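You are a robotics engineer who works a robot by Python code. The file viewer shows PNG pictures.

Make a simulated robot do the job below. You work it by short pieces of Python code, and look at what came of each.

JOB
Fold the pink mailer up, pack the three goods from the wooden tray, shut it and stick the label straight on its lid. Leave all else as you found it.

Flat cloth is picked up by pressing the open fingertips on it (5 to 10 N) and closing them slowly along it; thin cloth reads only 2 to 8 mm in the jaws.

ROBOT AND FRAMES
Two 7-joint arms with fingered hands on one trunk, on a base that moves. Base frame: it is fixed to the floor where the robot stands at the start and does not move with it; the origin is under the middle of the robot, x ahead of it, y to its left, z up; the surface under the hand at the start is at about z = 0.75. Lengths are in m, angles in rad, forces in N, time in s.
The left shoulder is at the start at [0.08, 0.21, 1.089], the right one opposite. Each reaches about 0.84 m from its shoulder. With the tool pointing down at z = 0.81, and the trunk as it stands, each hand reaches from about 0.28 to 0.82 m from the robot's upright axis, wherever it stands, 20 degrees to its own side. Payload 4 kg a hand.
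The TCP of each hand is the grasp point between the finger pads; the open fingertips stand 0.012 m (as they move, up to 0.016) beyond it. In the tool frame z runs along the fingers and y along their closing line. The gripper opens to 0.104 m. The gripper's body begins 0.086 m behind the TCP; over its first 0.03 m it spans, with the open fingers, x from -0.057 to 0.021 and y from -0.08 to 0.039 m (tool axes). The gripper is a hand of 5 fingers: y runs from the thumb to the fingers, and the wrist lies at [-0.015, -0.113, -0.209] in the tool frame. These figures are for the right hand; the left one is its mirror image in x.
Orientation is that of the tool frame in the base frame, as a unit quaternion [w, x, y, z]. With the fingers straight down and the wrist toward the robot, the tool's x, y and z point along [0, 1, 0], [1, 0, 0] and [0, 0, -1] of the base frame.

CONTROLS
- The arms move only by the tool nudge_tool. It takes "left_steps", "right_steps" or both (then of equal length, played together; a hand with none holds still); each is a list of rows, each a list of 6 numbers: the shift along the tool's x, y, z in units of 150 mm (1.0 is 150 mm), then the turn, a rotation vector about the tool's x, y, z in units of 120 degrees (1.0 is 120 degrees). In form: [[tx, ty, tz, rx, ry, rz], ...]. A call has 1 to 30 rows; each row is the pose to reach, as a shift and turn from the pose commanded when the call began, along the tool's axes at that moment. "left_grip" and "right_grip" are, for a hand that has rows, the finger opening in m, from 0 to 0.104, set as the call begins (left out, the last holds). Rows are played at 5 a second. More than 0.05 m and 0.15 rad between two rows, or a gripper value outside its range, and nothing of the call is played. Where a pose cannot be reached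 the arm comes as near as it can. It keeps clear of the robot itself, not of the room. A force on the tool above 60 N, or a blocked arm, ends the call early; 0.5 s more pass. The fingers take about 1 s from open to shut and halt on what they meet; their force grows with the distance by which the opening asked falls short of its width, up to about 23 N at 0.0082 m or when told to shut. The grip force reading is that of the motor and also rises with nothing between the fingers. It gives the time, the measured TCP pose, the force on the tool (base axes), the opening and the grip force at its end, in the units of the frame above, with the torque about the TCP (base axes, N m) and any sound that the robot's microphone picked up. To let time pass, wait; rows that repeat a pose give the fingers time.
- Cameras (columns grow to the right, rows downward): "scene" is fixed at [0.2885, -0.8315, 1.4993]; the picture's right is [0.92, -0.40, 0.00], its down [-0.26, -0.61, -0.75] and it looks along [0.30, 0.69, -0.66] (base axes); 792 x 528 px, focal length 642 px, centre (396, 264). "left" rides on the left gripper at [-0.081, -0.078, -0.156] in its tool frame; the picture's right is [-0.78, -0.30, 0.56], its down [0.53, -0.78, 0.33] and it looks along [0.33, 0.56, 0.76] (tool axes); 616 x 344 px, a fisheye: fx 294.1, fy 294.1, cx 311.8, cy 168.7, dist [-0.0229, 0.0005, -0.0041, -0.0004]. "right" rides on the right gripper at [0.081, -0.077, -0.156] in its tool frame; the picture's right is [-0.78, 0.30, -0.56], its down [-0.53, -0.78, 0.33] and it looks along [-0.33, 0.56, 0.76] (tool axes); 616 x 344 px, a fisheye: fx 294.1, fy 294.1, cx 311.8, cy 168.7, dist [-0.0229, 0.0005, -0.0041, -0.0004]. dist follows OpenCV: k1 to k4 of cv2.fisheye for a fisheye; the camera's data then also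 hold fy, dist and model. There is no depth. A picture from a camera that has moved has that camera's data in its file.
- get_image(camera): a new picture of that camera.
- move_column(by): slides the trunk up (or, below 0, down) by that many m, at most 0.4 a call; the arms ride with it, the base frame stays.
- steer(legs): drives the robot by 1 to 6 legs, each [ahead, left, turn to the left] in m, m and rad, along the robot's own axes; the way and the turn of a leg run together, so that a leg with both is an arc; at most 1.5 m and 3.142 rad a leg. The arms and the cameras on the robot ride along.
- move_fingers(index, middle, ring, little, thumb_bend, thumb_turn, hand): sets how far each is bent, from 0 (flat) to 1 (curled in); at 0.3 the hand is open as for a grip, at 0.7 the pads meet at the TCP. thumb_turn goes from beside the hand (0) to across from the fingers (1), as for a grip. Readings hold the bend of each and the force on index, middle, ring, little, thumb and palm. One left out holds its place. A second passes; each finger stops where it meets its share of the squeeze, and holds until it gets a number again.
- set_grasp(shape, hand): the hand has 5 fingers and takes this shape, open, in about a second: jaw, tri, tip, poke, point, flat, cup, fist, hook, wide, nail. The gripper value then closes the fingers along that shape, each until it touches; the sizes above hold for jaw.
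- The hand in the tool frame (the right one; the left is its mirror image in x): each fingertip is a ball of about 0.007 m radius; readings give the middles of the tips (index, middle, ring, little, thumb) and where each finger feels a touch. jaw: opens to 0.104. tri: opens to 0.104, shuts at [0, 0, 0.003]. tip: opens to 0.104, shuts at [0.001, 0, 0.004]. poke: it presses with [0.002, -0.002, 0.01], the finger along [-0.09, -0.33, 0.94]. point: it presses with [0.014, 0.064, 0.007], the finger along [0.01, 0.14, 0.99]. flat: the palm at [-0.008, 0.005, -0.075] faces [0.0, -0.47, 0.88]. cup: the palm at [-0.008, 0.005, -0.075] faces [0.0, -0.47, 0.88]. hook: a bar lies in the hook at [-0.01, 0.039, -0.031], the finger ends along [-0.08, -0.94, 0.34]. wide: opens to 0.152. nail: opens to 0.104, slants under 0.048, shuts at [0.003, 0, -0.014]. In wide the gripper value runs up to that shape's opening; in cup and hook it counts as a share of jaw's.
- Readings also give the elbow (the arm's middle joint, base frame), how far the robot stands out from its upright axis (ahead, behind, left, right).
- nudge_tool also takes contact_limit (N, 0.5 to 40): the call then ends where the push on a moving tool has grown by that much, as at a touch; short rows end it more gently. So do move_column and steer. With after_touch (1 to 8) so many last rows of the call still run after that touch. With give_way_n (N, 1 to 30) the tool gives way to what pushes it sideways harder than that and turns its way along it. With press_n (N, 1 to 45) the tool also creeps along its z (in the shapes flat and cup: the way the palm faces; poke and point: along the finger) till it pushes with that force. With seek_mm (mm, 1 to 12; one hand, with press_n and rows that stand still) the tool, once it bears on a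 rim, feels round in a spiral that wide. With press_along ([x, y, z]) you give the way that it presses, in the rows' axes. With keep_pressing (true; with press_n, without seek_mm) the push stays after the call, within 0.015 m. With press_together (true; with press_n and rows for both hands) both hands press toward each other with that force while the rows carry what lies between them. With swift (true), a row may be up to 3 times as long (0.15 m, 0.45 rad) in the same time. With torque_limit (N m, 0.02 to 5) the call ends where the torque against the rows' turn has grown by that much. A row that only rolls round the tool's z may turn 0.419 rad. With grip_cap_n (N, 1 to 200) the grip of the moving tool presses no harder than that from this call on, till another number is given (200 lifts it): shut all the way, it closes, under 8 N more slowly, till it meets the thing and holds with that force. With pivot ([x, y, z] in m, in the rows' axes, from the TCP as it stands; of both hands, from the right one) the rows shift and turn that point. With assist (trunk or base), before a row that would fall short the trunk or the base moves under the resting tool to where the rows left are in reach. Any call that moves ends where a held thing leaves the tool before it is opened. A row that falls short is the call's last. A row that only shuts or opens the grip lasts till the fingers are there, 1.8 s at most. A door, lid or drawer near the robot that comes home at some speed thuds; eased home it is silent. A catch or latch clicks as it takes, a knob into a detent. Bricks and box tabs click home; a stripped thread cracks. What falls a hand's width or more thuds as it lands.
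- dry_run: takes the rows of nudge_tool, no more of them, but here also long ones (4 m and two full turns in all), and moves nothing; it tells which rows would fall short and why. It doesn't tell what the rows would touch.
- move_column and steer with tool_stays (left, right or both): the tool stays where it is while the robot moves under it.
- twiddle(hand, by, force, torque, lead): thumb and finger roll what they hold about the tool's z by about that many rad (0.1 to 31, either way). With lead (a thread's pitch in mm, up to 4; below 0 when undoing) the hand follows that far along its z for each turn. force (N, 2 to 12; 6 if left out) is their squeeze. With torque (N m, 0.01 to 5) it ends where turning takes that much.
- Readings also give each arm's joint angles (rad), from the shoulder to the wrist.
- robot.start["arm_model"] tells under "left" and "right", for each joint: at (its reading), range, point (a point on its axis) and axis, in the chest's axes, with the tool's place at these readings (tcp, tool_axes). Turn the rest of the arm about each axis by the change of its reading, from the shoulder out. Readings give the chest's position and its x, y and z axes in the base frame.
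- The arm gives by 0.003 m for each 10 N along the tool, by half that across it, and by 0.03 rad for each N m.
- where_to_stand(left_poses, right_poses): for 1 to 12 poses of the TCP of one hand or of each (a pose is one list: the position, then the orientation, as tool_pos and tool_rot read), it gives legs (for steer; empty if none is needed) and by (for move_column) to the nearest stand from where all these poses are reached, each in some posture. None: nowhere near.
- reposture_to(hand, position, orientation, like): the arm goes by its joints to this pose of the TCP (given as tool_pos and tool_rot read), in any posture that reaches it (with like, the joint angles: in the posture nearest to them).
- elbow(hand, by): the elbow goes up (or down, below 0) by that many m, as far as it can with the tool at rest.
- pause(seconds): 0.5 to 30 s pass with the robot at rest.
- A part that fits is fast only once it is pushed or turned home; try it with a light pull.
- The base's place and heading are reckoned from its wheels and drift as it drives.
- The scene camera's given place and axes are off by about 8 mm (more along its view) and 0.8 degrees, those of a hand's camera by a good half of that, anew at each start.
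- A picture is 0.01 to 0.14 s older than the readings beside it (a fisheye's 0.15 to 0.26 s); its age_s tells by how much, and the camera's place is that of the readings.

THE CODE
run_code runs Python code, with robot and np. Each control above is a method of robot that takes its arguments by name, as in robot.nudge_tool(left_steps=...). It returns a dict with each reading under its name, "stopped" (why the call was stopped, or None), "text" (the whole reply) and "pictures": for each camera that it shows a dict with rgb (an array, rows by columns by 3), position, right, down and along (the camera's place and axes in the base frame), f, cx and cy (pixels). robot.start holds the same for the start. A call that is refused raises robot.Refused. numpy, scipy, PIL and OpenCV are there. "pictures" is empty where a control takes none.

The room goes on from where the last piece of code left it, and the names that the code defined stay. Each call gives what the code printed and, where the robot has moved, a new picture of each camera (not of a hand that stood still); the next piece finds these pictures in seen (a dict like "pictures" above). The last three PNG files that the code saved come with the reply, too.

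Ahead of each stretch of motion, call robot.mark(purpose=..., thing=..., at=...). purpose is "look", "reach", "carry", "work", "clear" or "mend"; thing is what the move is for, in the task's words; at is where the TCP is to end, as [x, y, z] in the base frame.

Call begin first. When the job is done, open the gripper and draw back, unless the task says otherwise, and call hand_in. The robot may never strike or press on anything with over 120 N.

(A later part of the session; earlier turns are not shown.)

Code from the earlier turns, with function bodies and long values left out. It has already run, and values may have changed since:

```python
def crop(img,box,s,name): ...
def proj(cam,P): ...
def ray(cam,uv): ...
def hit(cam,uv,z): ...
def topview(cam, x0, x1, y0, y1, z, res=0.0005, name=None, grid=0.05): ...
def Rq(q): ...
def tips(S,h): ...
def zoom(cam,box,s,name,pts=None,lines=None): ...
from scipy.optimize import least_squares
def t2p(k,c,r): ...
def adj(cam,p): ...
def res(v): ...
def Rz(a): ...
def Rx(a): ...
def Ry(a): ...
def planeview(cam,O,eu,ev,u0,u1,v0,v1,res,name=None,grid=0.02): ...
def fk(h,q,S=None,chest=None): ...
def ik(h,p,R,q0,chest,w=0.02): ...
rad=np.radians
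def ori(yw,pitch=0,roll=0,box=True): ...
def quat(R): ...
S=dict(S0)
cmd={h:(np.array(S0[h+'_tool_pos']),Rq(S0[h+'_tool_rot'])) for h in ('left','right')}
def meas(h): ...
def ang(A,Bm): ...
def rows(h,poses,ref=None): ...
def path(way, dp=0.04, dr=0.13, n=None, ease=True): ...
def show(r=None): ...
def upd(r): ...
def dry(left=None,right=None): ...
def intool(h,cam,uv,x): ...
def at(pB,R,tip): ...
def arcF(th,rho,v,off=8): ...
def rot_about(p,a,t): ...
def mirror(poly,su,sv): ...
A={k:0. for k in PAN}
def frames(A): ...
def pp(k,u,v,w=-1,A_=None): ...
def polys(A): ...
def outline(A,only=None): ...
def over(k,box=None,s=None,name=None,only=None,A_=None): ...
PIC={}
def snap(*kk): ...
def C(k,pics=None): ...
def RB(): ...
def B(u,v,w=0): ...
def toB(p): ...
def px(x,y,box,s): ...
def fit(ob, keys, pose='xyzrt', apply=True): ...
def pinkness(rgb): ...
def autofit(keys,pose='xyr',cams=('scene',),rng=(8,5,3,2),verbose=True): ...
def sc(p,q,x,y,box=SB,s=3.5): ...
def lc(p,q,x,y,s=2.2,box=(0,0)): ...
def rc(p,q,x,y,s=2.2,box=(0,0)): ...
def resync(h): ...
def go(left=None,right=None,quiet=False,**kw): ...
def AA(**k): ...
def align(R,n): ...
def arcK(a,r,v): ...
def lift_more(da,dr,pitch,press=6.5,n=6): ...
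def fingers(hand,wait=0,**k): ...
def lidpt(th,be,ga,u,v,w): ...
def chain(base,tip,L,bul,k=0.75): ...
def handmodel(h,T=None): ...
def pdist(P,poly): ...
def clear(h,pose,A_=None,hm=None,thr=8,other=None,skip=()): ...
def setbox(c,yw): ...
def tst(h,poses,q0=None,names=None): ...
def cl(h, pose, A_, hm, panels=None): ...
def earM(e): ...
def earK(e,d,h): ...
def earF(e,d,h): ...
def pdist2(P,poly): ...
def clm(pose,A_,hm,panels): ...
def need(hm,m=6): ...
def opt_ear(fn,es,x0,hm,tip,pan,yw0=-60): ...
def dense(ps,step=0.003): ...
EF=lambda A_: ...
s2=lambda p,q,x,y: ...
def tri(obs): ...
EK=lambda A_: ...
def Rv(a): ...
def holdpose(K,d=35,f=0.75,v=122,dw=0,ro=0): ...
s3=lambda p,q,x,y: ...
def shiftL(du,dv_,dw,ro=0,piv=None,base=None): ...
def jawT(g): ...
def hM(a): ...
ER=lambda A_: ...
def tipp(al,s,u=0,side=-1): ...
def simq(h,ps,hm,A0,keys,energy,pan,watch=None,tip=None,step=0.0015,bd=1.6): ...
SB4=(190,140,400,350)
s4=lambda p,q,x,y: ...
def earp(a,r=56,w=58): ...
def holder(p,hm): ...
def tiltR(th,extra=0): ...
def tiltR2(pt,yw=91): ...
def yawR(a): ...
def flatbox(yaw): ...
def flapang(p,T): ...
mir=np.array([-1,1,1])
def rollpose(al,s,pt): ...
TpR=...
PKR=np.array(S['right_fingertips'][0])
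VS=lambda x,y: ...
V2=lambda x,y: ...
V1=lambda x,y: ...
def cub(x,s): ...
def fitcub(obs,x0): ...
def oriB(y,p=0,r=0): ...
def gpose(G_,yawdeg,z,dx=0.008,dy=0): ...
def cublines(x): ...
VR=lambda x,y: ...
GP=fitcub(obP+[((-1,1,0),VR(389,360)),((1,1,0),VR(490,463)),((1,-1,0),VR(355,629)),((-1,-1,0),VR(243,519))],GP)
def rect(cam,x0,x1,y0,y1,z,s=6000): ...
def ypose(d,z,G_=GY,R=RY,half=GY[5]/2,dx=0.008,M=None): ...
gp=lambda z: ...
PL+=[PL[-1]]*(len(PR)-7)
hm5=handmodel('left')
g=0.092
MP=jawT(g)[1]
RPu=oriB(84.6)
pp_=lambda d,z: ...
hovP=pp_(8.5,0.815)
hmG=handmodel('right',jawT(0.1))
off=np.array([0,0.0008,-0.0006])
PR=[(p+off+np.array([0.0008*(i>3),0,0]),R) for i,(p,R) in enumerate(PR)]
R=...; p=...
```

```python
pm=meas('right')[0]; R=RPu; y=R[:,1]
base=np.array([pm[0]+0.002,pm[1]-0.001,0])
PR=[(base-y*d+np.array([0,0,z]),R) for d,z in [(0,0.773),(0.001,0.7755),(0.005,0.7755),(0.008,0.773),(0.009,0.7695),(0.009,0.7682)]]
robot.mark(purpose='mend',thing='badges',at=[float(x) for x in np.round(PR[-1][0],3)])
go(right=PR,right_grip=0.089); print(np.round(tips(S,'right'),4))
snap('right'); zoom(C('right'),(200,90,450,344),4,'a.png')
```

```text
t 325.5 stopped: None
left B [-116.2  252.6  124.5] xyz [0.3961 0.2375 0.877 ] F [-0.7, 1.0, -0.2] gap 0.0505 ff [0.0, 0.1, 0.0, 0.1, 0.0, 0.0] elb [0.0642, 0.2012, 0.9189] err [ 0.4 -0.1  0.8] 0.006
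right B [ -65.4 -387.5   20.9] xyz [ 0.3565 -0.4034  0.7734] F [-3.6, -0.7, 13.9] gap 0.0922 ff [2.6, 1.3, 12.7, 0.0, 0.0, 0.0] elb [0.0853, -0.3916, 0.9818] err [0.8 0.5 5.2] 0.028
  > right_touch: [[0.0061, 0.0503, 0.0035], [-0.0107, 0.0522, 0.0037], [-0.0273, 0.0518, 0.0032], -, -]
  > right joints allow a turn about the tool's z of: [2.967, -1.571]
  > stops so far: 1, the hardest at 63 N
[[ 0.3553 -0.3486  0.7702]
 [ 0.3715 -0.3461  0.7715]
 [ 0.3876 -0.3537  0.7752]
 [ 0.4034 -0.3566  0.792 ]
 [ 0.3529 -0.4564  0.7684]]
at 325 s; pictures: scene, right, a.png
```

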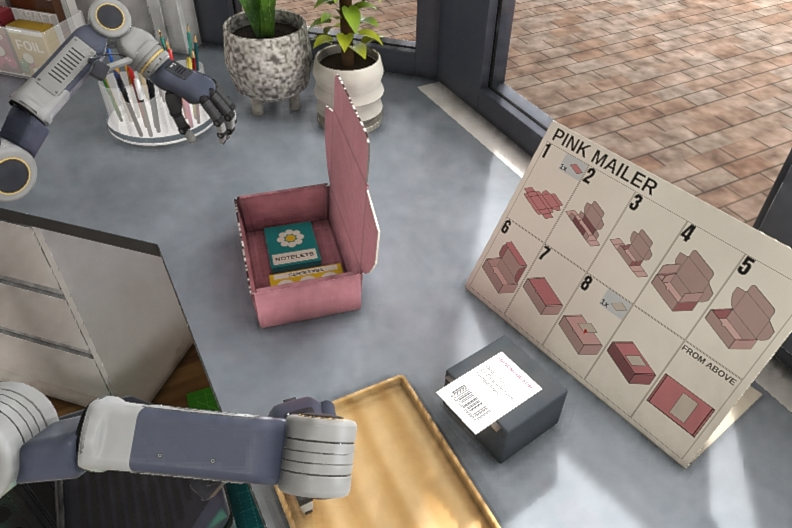

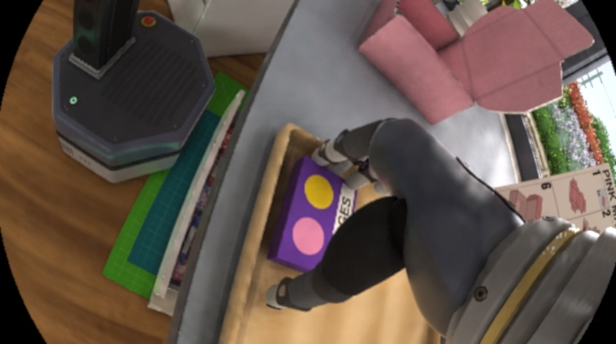

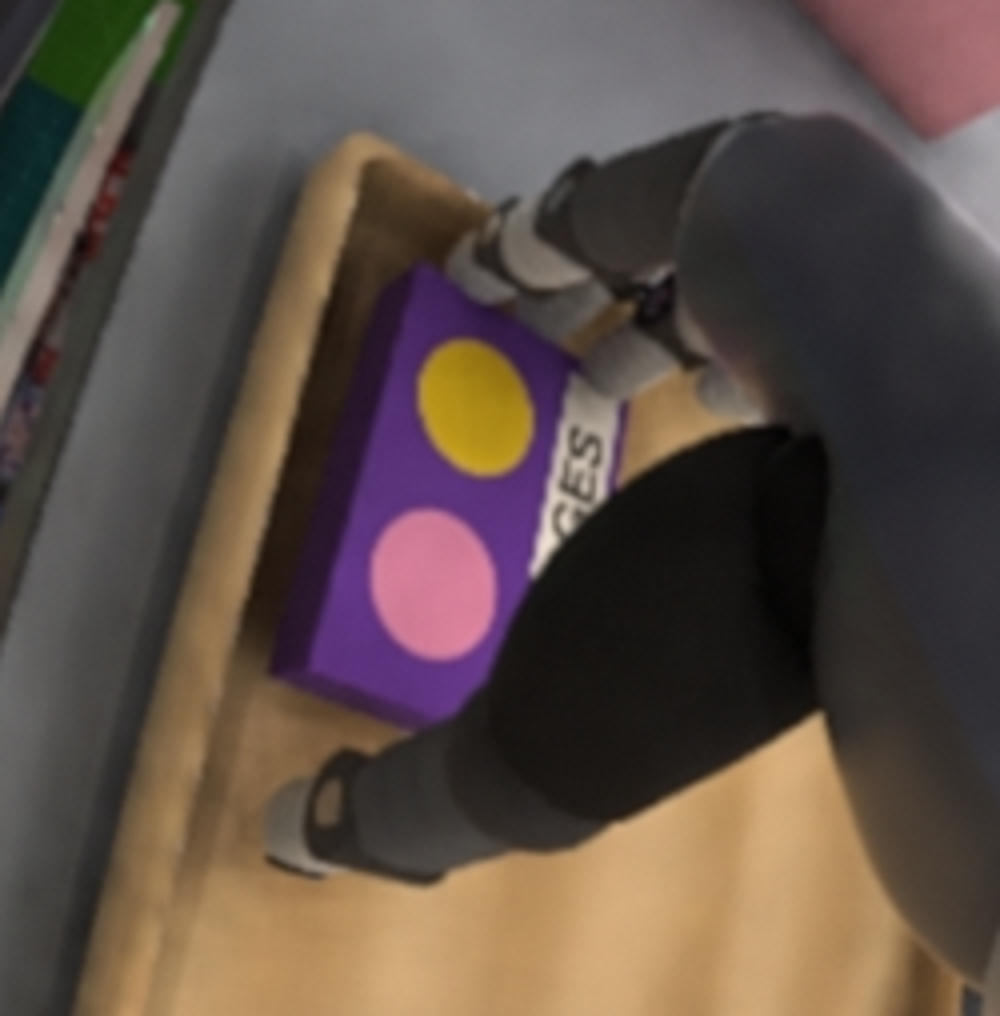

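```python
pm=meas('right')[0]; base=np.array([pm[0]-0.0005,pm[1]-0.0005,0])
PR=[(base+y*d+np.array([0,0,z]),R) for d,z in [(0.001,0.774),(0.004,0.7765),(0.0072,0.7765),(0.0072,0.7765)]]
go(right=PR); print(np.round(tips(S,'right'),4),S['right_fingertips'])
T=tips(S,'right'); e=-0.3440-np.mean(T[:3,1]-(T[:3,0]-0.37)*(-0.094)); print(e)
e=float(np.clip(e,-0.003,0.003)); resync('right'); p=cmd['right'][0]; cmd['right']=(p,R)
go(right=[(np.array([p[0],p[1]+e,z]),R) for z in (0.7745,0.771,0.768)],contact_limit=4); print(np.round(tips(S,'right'),4))
```

```text
t 326.8 stopped: None
left B [-114.3  252.2  124.7] xyz [0.398  0.2368 0.8772] F [0.3, -0.1, -0.2] gap 0.0505 ff [0.0, 0.1, 0.0, 0.0, 0.0, 0.1] elb [0.0642, 0.2012, 0.9189] err [ 2.3 -0.8  1. ] 0.008
right B [ -67.  -381.1   21.9] xyz [ 0.3559 -0.3969  0.7744] F [0.6, 0.5, 0.3] gap 0.0909 ff [0.0, 0.1, 0.0, 0.0, 0.0, 0.0] elb [0.0851, -0.3864, 0.9786] err [-0.8 -0.2 -2.1] 0.007
  > right joints allow a turn about the tool's z of: [2.967, -1.745]
  > stops so far: 1, the hardest at 63 N
[[ 0.3547 -0.3498  0.7686]
 [ 0.3709 -0.3458  0.77  ]
 [ 0.3888 -0.3462  0.7731]
 [ 0.4036 -0.3494  0.7912]
 [ 0.3521 -0.45    0.7706]] [[0.0053, 0.0468, 0.0058], [-0.0104, 0.0522, 0.0044], [-0.0283, 0.0534, 0.0014], [-0.0434, 0.0515, -0.0167], [-0.0009, -0.0532, 0.0038]]
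0.0031382358955588385
t 327.9 stopped: None
left B [-114.4  252.2  124.6] xyz [0.3979 0.2368 0.8771] F [-0.7, 1.0, 0.2] gap 0.0505 ff [0.0, 0.0, 0.0, 0.0, 0.0, 0.1] elb [0.0642, 0.2012, 0.9189] err [ 2.2 -0.8  0.9] 0.008
right B [ -67.4 -377.7   15.8] xyz [ 0.3559 -0.3934  0.7683] F [-0.1, 0.0, 1.0] gap 0.0904 ff [0.3, 0.9, 0.0, 0.0, 0.0, 0.0] elb [0.082, -0.3882, 0.9755] err [0.  0.5 0.3] 0.007
  > right_touch: [-, [-0.0104, 0.0622, -0.0001], -, -, -]
  > right joints allow a turn about the tool's z of: [2.967, -1.745]
  > stops so far: 1, the hardest at 63 N
[[ 0.3535 -0.3459  0.7626]
 [ 0.3716 -0.3428  0.7646]
 [ 0.3888 -0.3427  0.7671]
 [ 0.4036 -0.3459  0.7852]
 [ 0.3521 -0.4465  0.7644]]
at 328 s; pictures: scene, right
```

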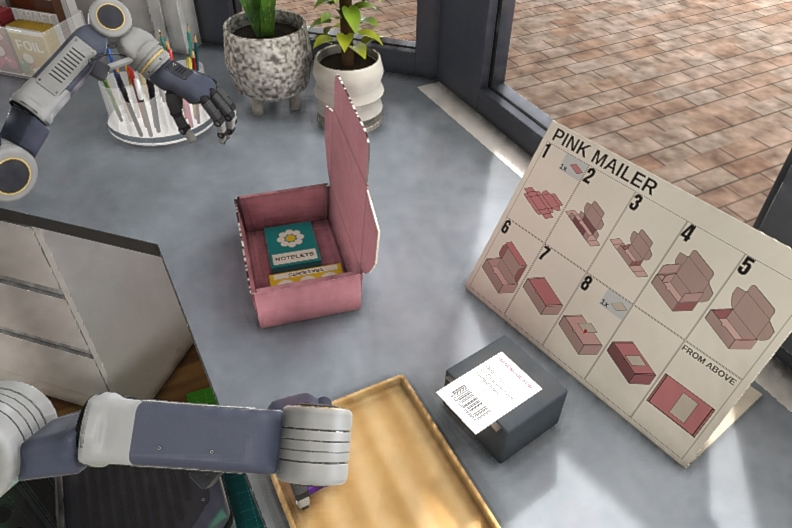

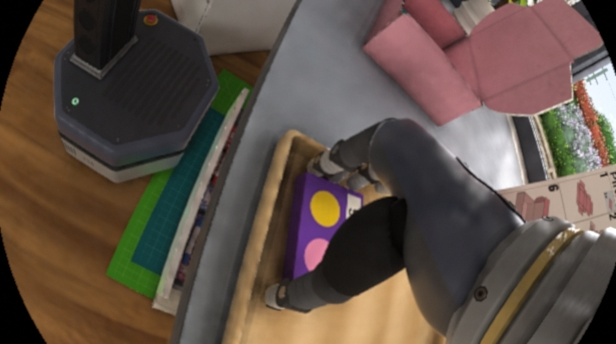

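```python
p,R=cmd['right']; p=p+np.array([0,-0.001,0.0005])
go(right=[(p,R)]*6,right_grip=0.0,grip_cap_n=10); print(np.round(tips(S,'right'),4))
if S['right_finger forces'][4]>3:
    robot.mark(purpose='carry',thing='badges',at=[float(x) for x in np.round(B(-6,38,24),3)])
    dest=(B(-6,36,31),ori(90))
    PR=[(p+np.array([0.0005,0,0.004]),R)]+path([(p+np.array([0.0005,0,0.004]),R),(p+np.array([0.002,0,0.04]),R),(B(-45,-290,104),ori(91.5)),(B(-14,-150,118),ori(90)),(B(-6,20,112),ori(90)),(B(-6,36,70),ori(90)),dest],dp=0.036)
    hmG=handmodel('right'); print([clear('right',q,A,hmG,10,skip=('base',),other=(hm5,meas('left'))) for q in PR])
    go(right=PR)
    snap('scene','left','right'); over('right',name='a.png'); over('left',name='b.png')
```

```text
t 329.6 stopped: None
left B [-114.4  252.1  124.5] xyz [0.3979 0.2367 0.877 ] F [0.7, 0.1, -0.6] gap 0.0505 ff [0.0, 0.0, 0.1, 0.0, 0.0, 0.0] elb [0.0642, 0.2012, 0.9189] err [ 2.2 -0.9  0.8] 0.008
right B [ -67.8 -379.1   15.9] xyz [ 0.3553 -0.3948  0.7684] F [-0.6, -0.1, -0.2] gap 0.0799 ff [0.8, 0.2, 0.0, 0.0, 0.1, 0.0] elb [0.0827, -0.3876, 0.9764] err [-0.6  0.1 -0.1] 0.007
  > left_mean force: [-0.02, 0.01, -0.21]
  > right_mean force: [0.0, -0.39, 0.05]
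  > right_touch: [[0.0097, 0.06, 0.0087], -, -, -, -]
  > right joints allow a turn about the tool's z of: [2.967, -1.745]
  > stops so far: 1, the hardest at 63 N
[[ 0.3536 -0.3405  0.7642]
 [ 0.3686 -0.3684  0.7647]
 [ 0.3882 -0.3441  0.7671]
 [ 0.3995 -0.3849  0.7812]
 [ 0.3504 -0.4461  0.765 ]]
at 330 s; pictures: scene, right
```

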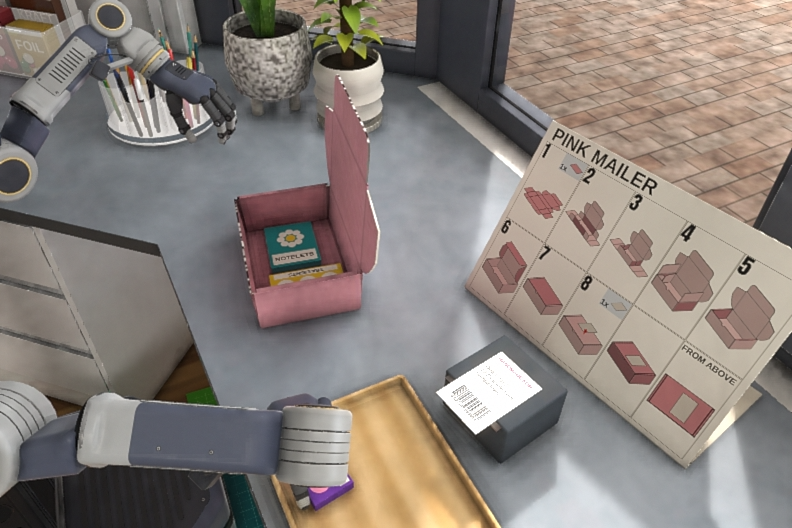

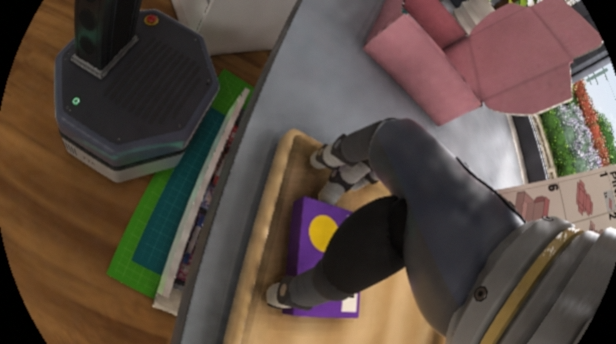

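```python
snap('scene','right'); print(S['right_bend'],S['right_fingertips'])
zoom(C('right'),(200,90,450,344),4,'a.png',pts=tips(S,'right')); zoom(C('scene'),(250,420,400,528),8,'b.png',pts=tips(S,'right'))
```

```text
[0.33, 0.53, 0.35, 0.67, 0.36, 0.98] [[0.0065, 0.0539, 0.0042], [-0.0109, 0.0275, 0.0037], [-0.0283, 0.0534, 0.0014], [-0.0432, 0.0138, -0.0127], [0.0004, -0.0515, 0.0034]]
at 330 s; pictures: a.png, b.png
```

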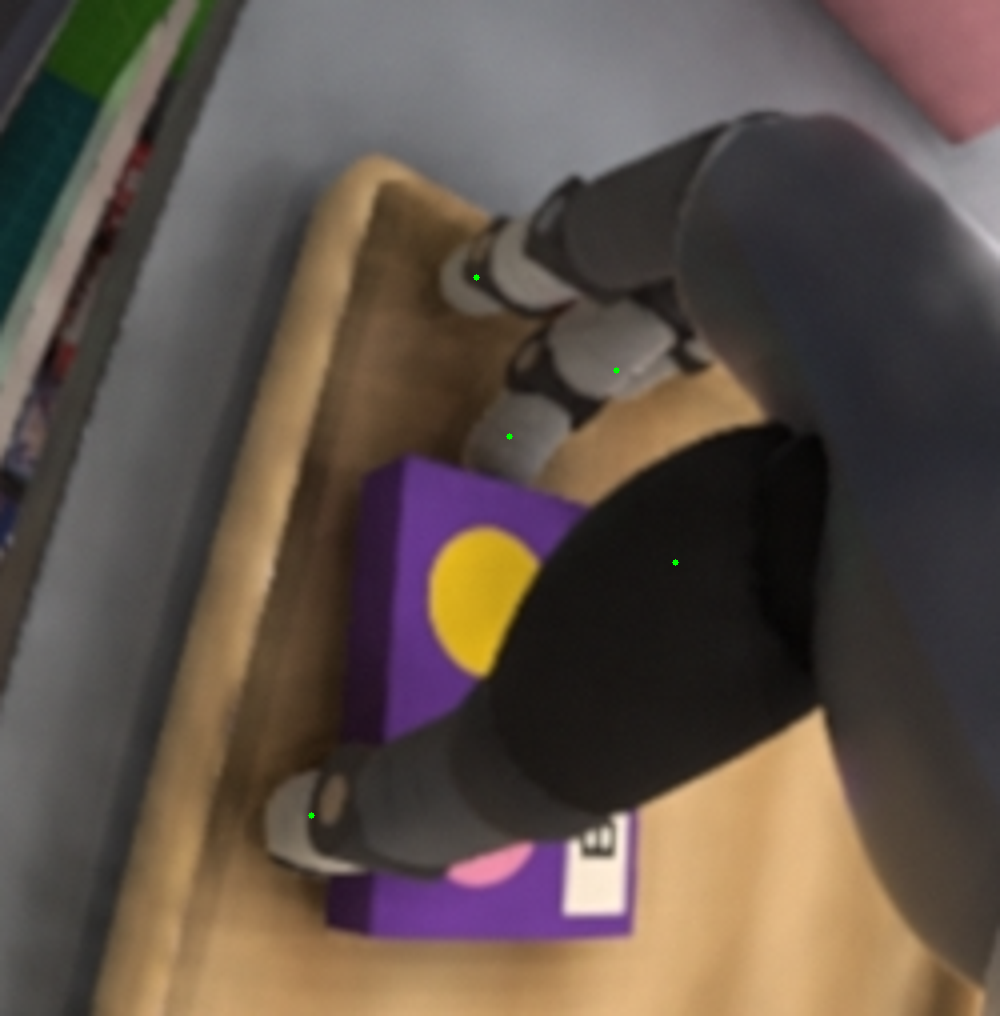

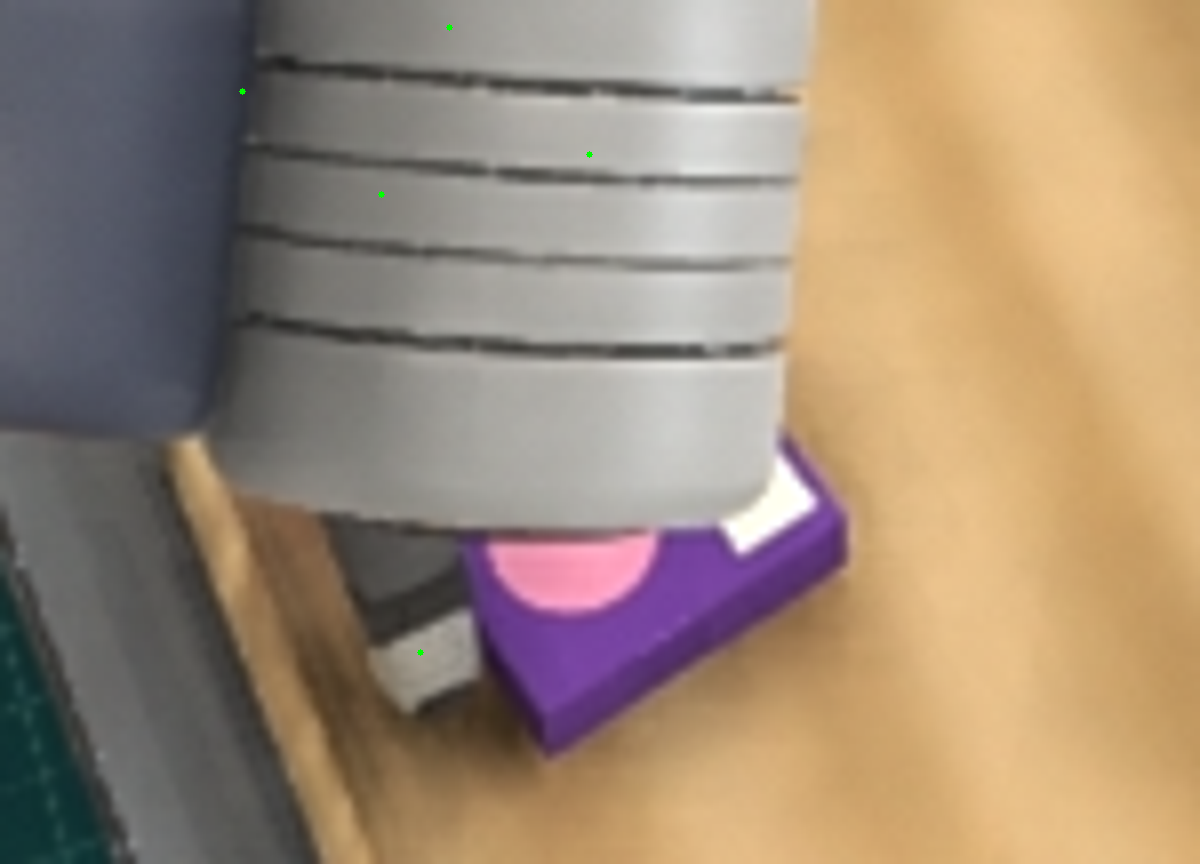

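```python
cS2=C('scene'); cR2=C('right')
obs=[((-1,-1,0),(cS2,px(545,712,(250,420),8))),((1,-1,0),(cS2,px(848,512,(250,420),8))),((-1,-1,1),(cS2,px(550,757,(250,420),8))),
     ((-1,1,0),(cR2,px(408,456,(200,90),4))),((-1,-1,0),(cR2,px(373,936,(200,90),4))),((1,-1,0),(cR2,px(634,934,(200,90),4)))]
def fitpose(obs,G0):
    mk=lambda x:np.r_[x[0],x[1],G0[2],x[2],G0[4:]]
    r=least_squares(lambda x:np.concatenate([proj(c,cub(mk(x),s))-uv for s,(c,uv) in obs]),[G0[0],G0[1],G0[3]]); print(np.round(r.x[:2],4),np.degrees(r.x[2]),np.round(np.linalg.norm(r.fun.reshape(-1,2),axis=1),1)); return mk(r.x)
GP2=fitpose(obs,GP)
print([np.round(cub(GP2,s),4) for s in [(1,1,0),(1,-1,0),(-1,-1,0),(-1,1,0)]])
```

```text
[ 0.3816 -0.4185] 12.210217113726074 [1.9 1.4 2.  1.5 0.8 0.7]
[array([ 0.3993, -0.3743,  0.7701]), array([ 0.416 , -0.4515,  0.7701]), array([ 0.3639, -0.4628,  0.7701]), array([ 0.3472, -0.3855,  0.7701])]
at 330 s; pictures: none, as the robot has not moved
```

```python
RP2=oriB(102.2); pm=cmd['right'][0]
g2=lambda z:(np.array([GP2[0],GP2[1],z])+RP2@np.array([0.005,0,0]),RP2)
PR=path([cmd['right'],(pm+np.array([0,-0.002,0.016]),cmd['right'][1]),(g2(0.79)[0]*0.6+0.4*(pm+np.array([0,0,0.022])),oriB(96)),g2(0.785),g2(0.7735)],dp=0.018,dr=0.1)
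robot.mark(purpose='mend',thing='badges',at=[float(x) for x in np.round(g2(0.769)[0],3)])
go(right=PR[:-1],right_grip=0.097); print(np.round(tips(S,'right'),4))
snap('right'); zoom(C('right'),(200,90,450,344),4,'a.png',lines=cublines(GP2))
```

```text
t 331.7 stopped: None
left B [-114.4  252.1  124.5] xyz [0.3979 0.2367 0.877 ] F [-0.8, -0.8, 0.5] gap 0.0505 ff [0.0, 0.1, 0.0, 0.0, 0.0, 0.0] elb [0.0642, 0.2012, 0.9189] err [ 2.2 -0.9  0.8] 0.008
right B [ -44.4 -399.8   29.4] xyz [ 0.3756 -0.4186  0.7819] F [1.3, -0.2, -0.4] gap 0.0942 ff [0.1, 0.0, 0.1, 0.0, 0.1, 0.0] elb [0.134, -0.4198, 1.0105] err [-1.2  1.   1.2] 0.005
  > right joints allow a turn about the tool's z of: [2.967, -1.222]
  > stops so far: 1, the hardest at 63 N
[[ 0.3577 -0.3658  0.7789]
 [ 0.3737 -0.3617  0.7781]
 [ 0.3919 -0.3585  0.7822]
 [ 0.4061 -0.3557  0.8003]
 [ 0.3874 -0.4725  0.7795]]
at 332 s; pictures: scene, right, a.png
```

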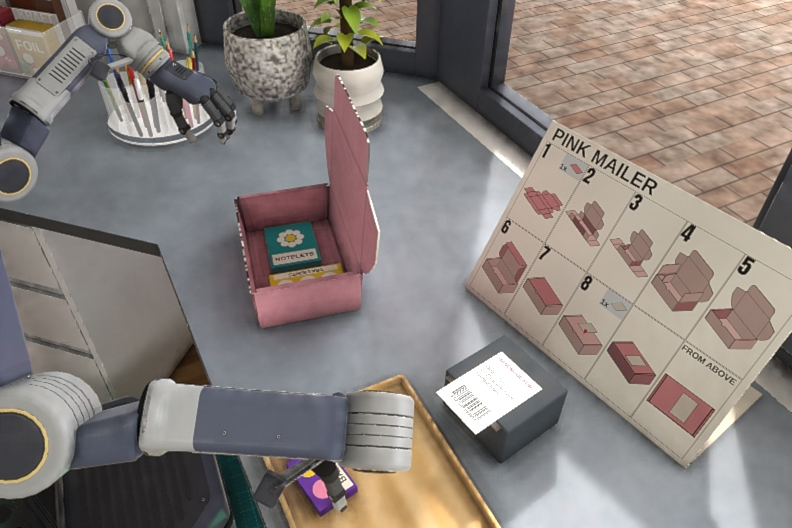

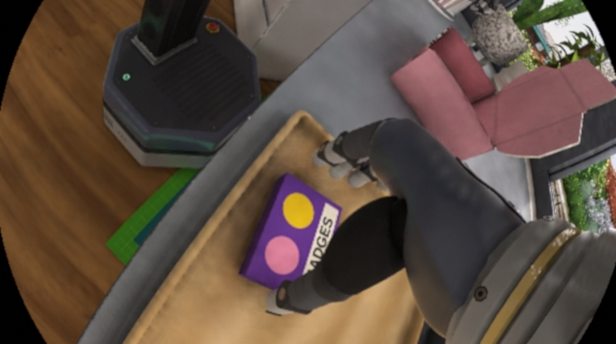

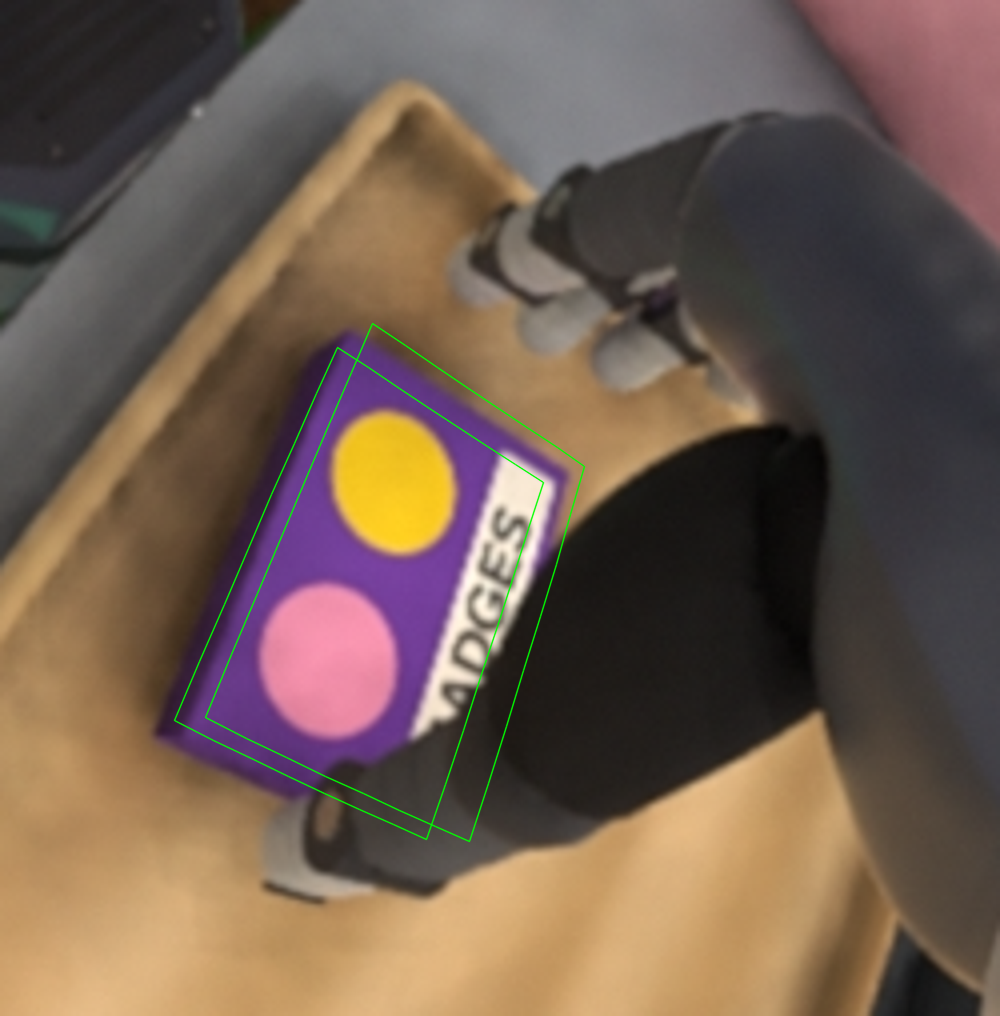

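```python
cR2=C('right')
GP2=fitpose([((-1,1,0),(cR2,px(350,333,(200,90),4))),((1,1,0),(cR2,px(570,475,(200,90),4))),((-1,-1,0),(cR2,px(183,727,(200,90),4)))],GP2)
resync('right'); cmd['right']=(cmd['right'][0],RP2)
go(right=[g2(0.777),g2(0.771),g2(0.7688)],quiet=True); print(np.round(tips(S,'right'),4),S['right_ft_force'])
if np.linalg.norm(S['right_ft_force'])<3:
    go(right=[cmd['right']]*6,right_grip=0.0,grip_cap_n=10); print(np.round(tips(S,'right'),4))
```

```text
[ 0.3797 -0.4226] 12.271684420793816 [1.1 0.2 0.9]
[[ 0.3577 -0.37    0.7646]
 [ 0.3737 -0.3659  0.7638]
 [ 0.3919 -0.3627  0.7679]
 [ 0.4061 -0.3599  0.786 ]
 [ 0.3874 -0.4767  0.7652]] [1.0, -0.2, -0.1]
t 334.6 stopped: None
left B [-114.4  252.3  124.4] xyz [0.3979 0.2369 0.8769] F [-1.3, 0.2, 0.5] gap 0.0505 ff [0.0, 0.1, 0.0, 0.1, 0.1, 0.0] elb [0.0642, 0.2012, 0.9189] err [ 2.2 -0.7  0.7] 0.006
right B [ -43.9 -404.3   15.1] xyz [ 0.3755 -0.4231  0.7676] F [0.5, -0.2, 1.2] gap 0.0774 ff [4.7, 2.6, 1.5, 0.0, 8.5, 0.0] elb [0.1347, -0.4151, 1.0127] err [ 0.7  0.6 -1.2] 0.005
  > left_mean force: [-0.14, 0.07, -0.13]
  > right_mean force: [0.17, -0.02, 0.26]
  > right_touch: [[0.006, 0.0391, 0.0041], [-0.0113, 0.0389, 0.0043], [-0.0279, 0.038, -0.0003], -, [0.0, -0.0404, 0.0032]]
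  > right joints allow a turn about the tool's z of: [3.142, -1.222]
  > stops so far: 1, the hardest at 63 N
[[ 0.3599 -0.382   0.7634]
 [ 0.3765 -0.3774  0.7633]
 [ 0.3942 -0.3745  0.7668]
 [ 0.4082 -0.3724  0.7801]
 [ 0.3848 -0.4677  0.763 ]]
at 335 s; pictures: scene, right
```

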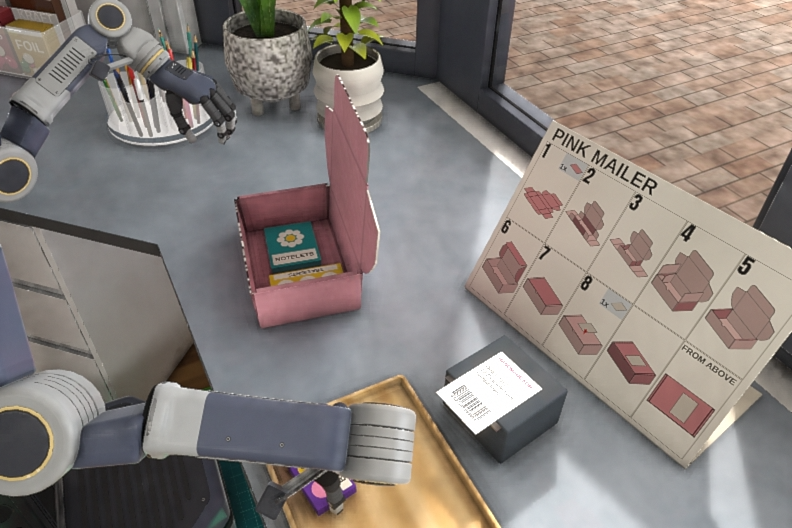

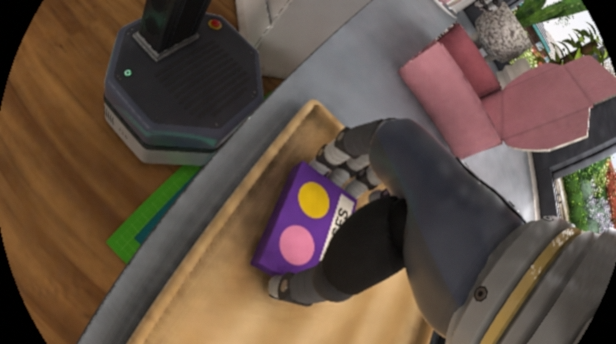

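```python
p,R=cmd['right']
robot.mark(purpose='carry',thing='badges',at=[float(x) for x in np.round(B(-3,38,24),3)])
dest=(B(-3,38,31),ori(90))
PR=[(p+np.array([0.0,0,0.004]),R)]+path([(p+np.array([0.0,0,0.004]),R),(p+np.array([0.001,0.002,0.04]),R),(B(-32,-300,104),ori(102)),(B(-12,-150,118),ori(92)),(B(-4,22,112),ori(90)),(B(-3,38,70),ori(90)),dest],dp=0.038)
hmG=handmodel('right'); cl=[clear('right',q,A,hmG,10,skip=('base',),other=(hm5,meas('left'))) for q in PR]; print(len(PR),cl)
go(right=PR)
snap('scene','left','right'); over('right',name='a.png'); over('left',name='b.png')
if not S['stopped'] and S['right_finger forces'][4]>3:
    resync('right'); cmd['right']=(cmd['right'][0],ori(90))
    go(right=[(B(-3,38,w),ori(90)) for w in (27.5,25,22.5)],contact_limit=3.5)
```

```text
18 ['', '', '', '', '', '', '', '', '', '', '', '', '', '', '', '', '', '']
t 339.4 stopped: None
left B [-115.1  253.8  122.1] xyz [0.3974 0.2385 0.8746] F [0.4, 0.2, 0.4] gap 0.0505 ff [0.1, 0.1, 0.0, 0.0, 0.1, 0.0] elb [0.0635, 0.1977, 0.9205] err [ 1.7  0.9 -1.6] 0.006
right B [-3.4 36.5 29.4] xyz [0.4775 0.0077 0.7819] F [-0.2, 0.5, -0.4] gap 0.0751 ff [4.3, 2.3, 1.3, 0.0, 8.2, 0.0] elb [0.246, -0.2981, 0.9849] err [-0.6 -1.4 -1.6] 0.005
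  > right_touch: [[0.0053, 0.0391, 0.0042], [-0.0111, 0.0385, 0.0045], [-0.0264, 0.0387, 0.0003], -, [0.0007, -0.0406, 0.003]]
  > right joints allow a turn about the tool's z of: [3.665, -1.571]
  > stops so far: 1, the hardest at 63 N
t 340.9 stopped: stopped in row 3 (right hand): the force on the tool changed by as much as was asked; the commanded pose now lies on the row's line, as far along as the tool got
left B [-115.   253.9  122.1] xyz [0.3975 0.2386 0.8746] F [1.2, 0.2, 0.4] gap 0.0505 ff [0.0, 0.0, 0.0, 0.0, 0.0, 0.0] elb [0.0635, 0.1977, 0.9205] err [ 1.8  1.  -1.6] 0.006
right B [-4.8 39.3 26.8] xyz [0.4765 0.0106 0.7793] F [0.7, 0.7, 0.9] gap 0.0739 ff [4.3, 2.6, 1.5, 0.0, 7.9, 0.0] elb [0.2427, -0.2971, 0.9861] err [0. 0. 0.] 0.005
  > right_touch: [[0.0063, 0.0395, 0.0038], [-0.0103, 0.0389, 0.0052], [-0.0266, 0.0386, 0.0004], -, [0.0013, -0.0412, 0.0023]]
  > right joints allow a turn about the tool's z of: [3.491, -1.396]
  > stops so far: 1, the hardest at 63 N
  > stopped in row 3 (right hand): the force on the tool changed by as much as was asked; the commanded pose now lies on the row's line, as far along as the tool got
at 341 s; pictures: scene, right, a.png, b.png
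```

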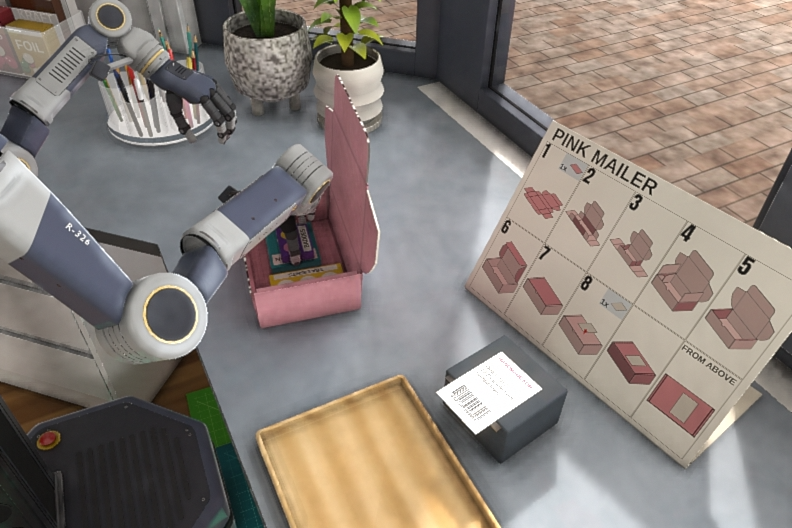

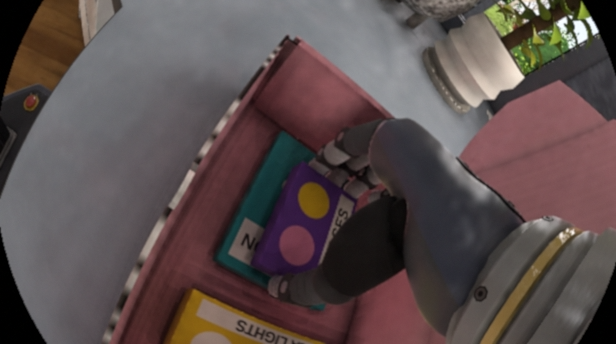

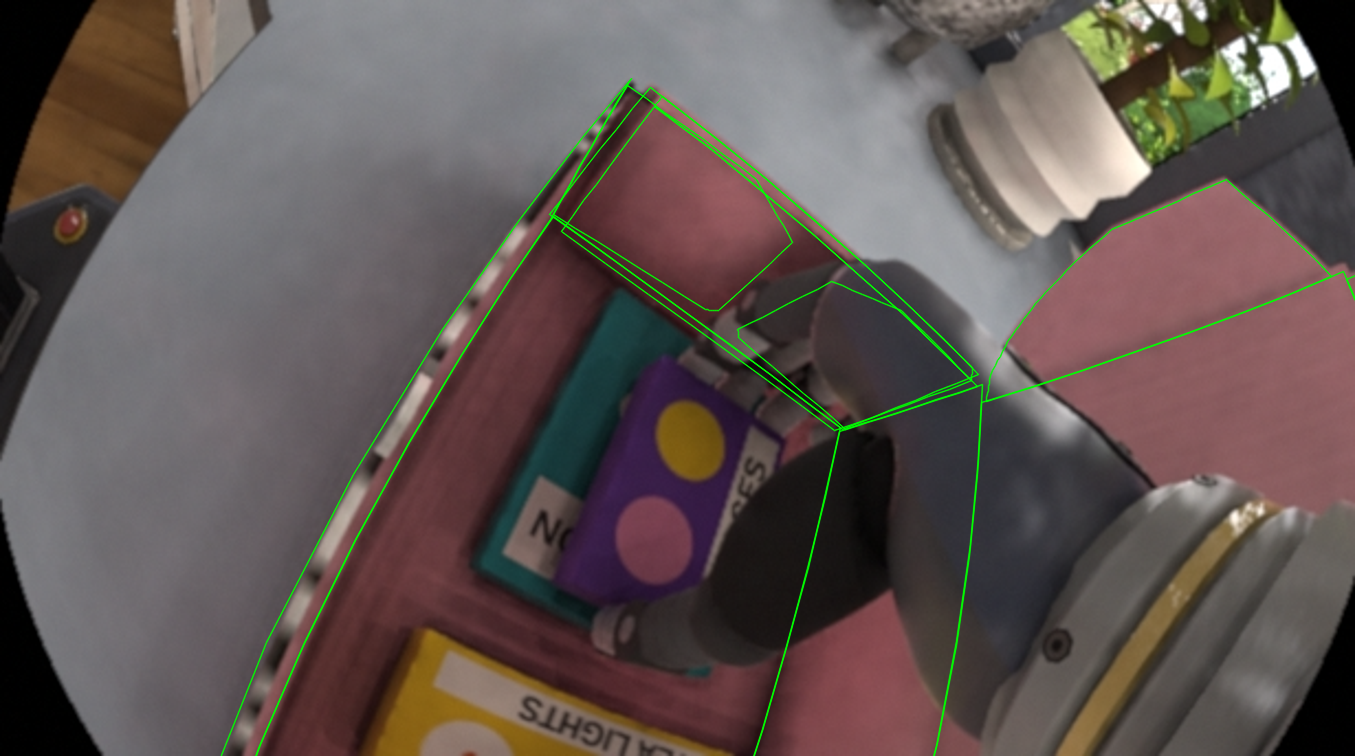

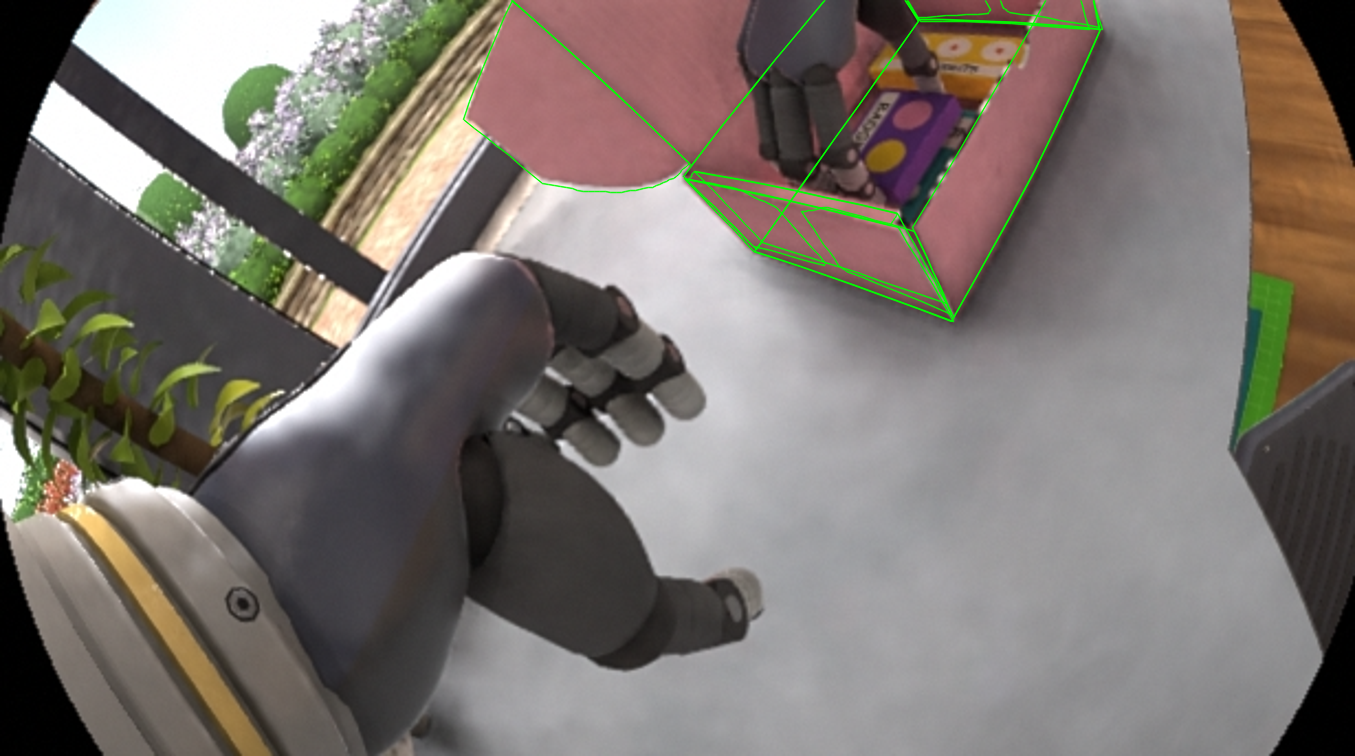

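```python
def side_ori(sg,tilt=25):
    # sg=+1: left hand from the left, -1: right hand from the right; y (thumb->fingers) along +u
    z=RB()@np.array([0,-sg*np.cos(rad(tilt)),-np.sin(rad(tilt))]); y=RB()[:,0]; return np.c_[np.cross(y,z),y,z]
G=0.052; TJL=jawT(G)*mir; THL=TJL[4]; hmJL=handmodel('left',TJL)
RsL=side_ori(1)
FP=[(112,200),(106,166),(90,162),(70,160),(52,154),(43,145),(39,133),(38,120),(38,104),(40,90),(43,79)]
Rh=ori(90,19); hold=at((-10,-19,7),Rh,PKR); hmP=handmodel('right',TpR)
print('holder',clear('right',hold,A,hmP,25))
for (u,v),b,l in zip(FP,[0,0,3,12,30,50,72,90,108,122,130],[0,0,2,10,15,10,3,0,0,0,0]):
    p=at((u,v,137),RsL,THL); X=toB(p[0]+TJL@p[1].T)
    print((u,v),'fing',np.round(X[1]),clear('left',p,AA(dL=b,lid=l-1),hmJL,10,other=(hmP,hold)))
start=at((112,200,137),RsL,THL)
PL=path([cmd['left'],(B(20,262,150),side_ori(1,60)@Rz(rad(-5))),start])
for p in PL: print(np.round(toB(p[0])),clear('left',p,A,hmJL,15),holder(p,hmJL))
dry(left=PL+[at((u,v,137),RsL,THL) for u,v in FP[1:]])
q=tst('left',PL[::3]+[start,at((43,79,137),RsL,THL)])
```

```text
holder idx2/base:0 wrist/iR:6 wrist/sR:6 wrist/oR:7 palm/sR:14 palm/iR:14 th1/base:15 idx1/base:16 wrist/eKR:17 palm/oR:17 palm/eKR:19 th2/base:21 wrist/eFR:21 th0/sR:22 th0/iR:22
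(112, 200) fing [179. 203. 126.] 
(106, 166) fing [173. 169. 126.] th2/dL:-2 th1/dL:-2
(90, 162) fing [157. 165. 126.] th2/dL:-10 th1/dL:-6
(70, 160) fing [137. 163. 126.] th2/dL:-9 th1/dL:-7
(52, 154) fing [119. 157. 126.] th2/dL:-7 th1/dL:-4
(43, 145) fing [110. 148. 126.] th2/dL:-7 th1/dL:2
(39, 133) fing [106. 136. 126.] th2/dL:-4
(38, 120) fing [105. 123. 126.] th2/dL:-1 idx2/lid:7 idx2/dL:7
(38, 104) fing [105. 107. 126.] th2/dL:0 idx2/lid:6 mid2/lid:7 mid2/dL:8 idx2/dL:9
(40, 90) fing [107.  93. 126.] th2/dL:-1 idx2/lid:8 mid2/lid:9
(43, 79) fing [110.  82. 126.] th2/dL:-4
[-109.  254.  127.]  60
[-92. 256. 132.]  54
[-71. 258. 138.]  50
[-50. 259. 143.]  49
[-29. 261. 147.]  51
[ -7. 261. 149.]  55
[ 15. 262. 150.]  61
[ 38. 260. 150.]  60
[ 62. 253. 149.]  65
[ 87. 240. 147.]  79
[113. 225. 144.]  99
[135. 211. 141.]  120
[146. 204. 139.]  130
every row is in reach
left fingertips at the last pose, as now bent (base frame): [[0.596, 0.033, 0.896], [0.597, 0.04, 0.88], [0.599, 0.051, 0.867], [0.604, 0.068, 0.858], [0.532, 0.046, 0.891]]
left 0 [0.404 0.238 0.879] err 0.0000 0.000 [ 0.7   0.05 -0.17  1.97  0.76 -1.62 -0.95] elb [0.07 0.21 0.92] wr [0.3  0.34 1.07]
left 1 [0.463 0.235 0.896] err 0.0000 0.000 [ 0.6   0.26 -0.17  1.78  0.73 -1.59 -0.5 ] elb [0.13 0.25 0.92] wr [0.36 0.35 1.08]
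left 2 [0.528 0.228 0.902] err 0.0000 0.000 [ 0.49  0.46 -0.14  1.54  0.7  -1.52 -0.11] elb [0.18 0.27 0.94] wr [0.43 0.35 1.08]
left 3 [0.596 0.197 0.899] err 0.0000 0.000 [ 0.39  0.64 -0.03  1.06  0.98 -1.4  -0.18] elb [0.23 0.27 0.97] wr [0.5  0.38 1.03]
left 4 [0.649 0.153 0.891] err 0.0000 0.000 [ 0.27  0.85  0.1   0.52  1.19 -1.29 -0.39] elb [0.28 0.27 1.01] wr [0.56 0.36 0.97]
left 5 [0.649 0.153 0.891] err 0.0000 0.000 [ 0.27  0.85  0.1   0.52  1.19 -1.29 -0.39] elb [0.28 0.27 1.01] wr [0.56 0.36 0.97]
left 6 [0.564 0.042 0.891] err 0.0000 0.000 [ 0.08  0.42  0.04  1.18  1.17 -1.17 -0.09] elb [0.18 0.22 0.94] wr [0.48 0.25 0.97]
at 341 s; pictures: scene
```

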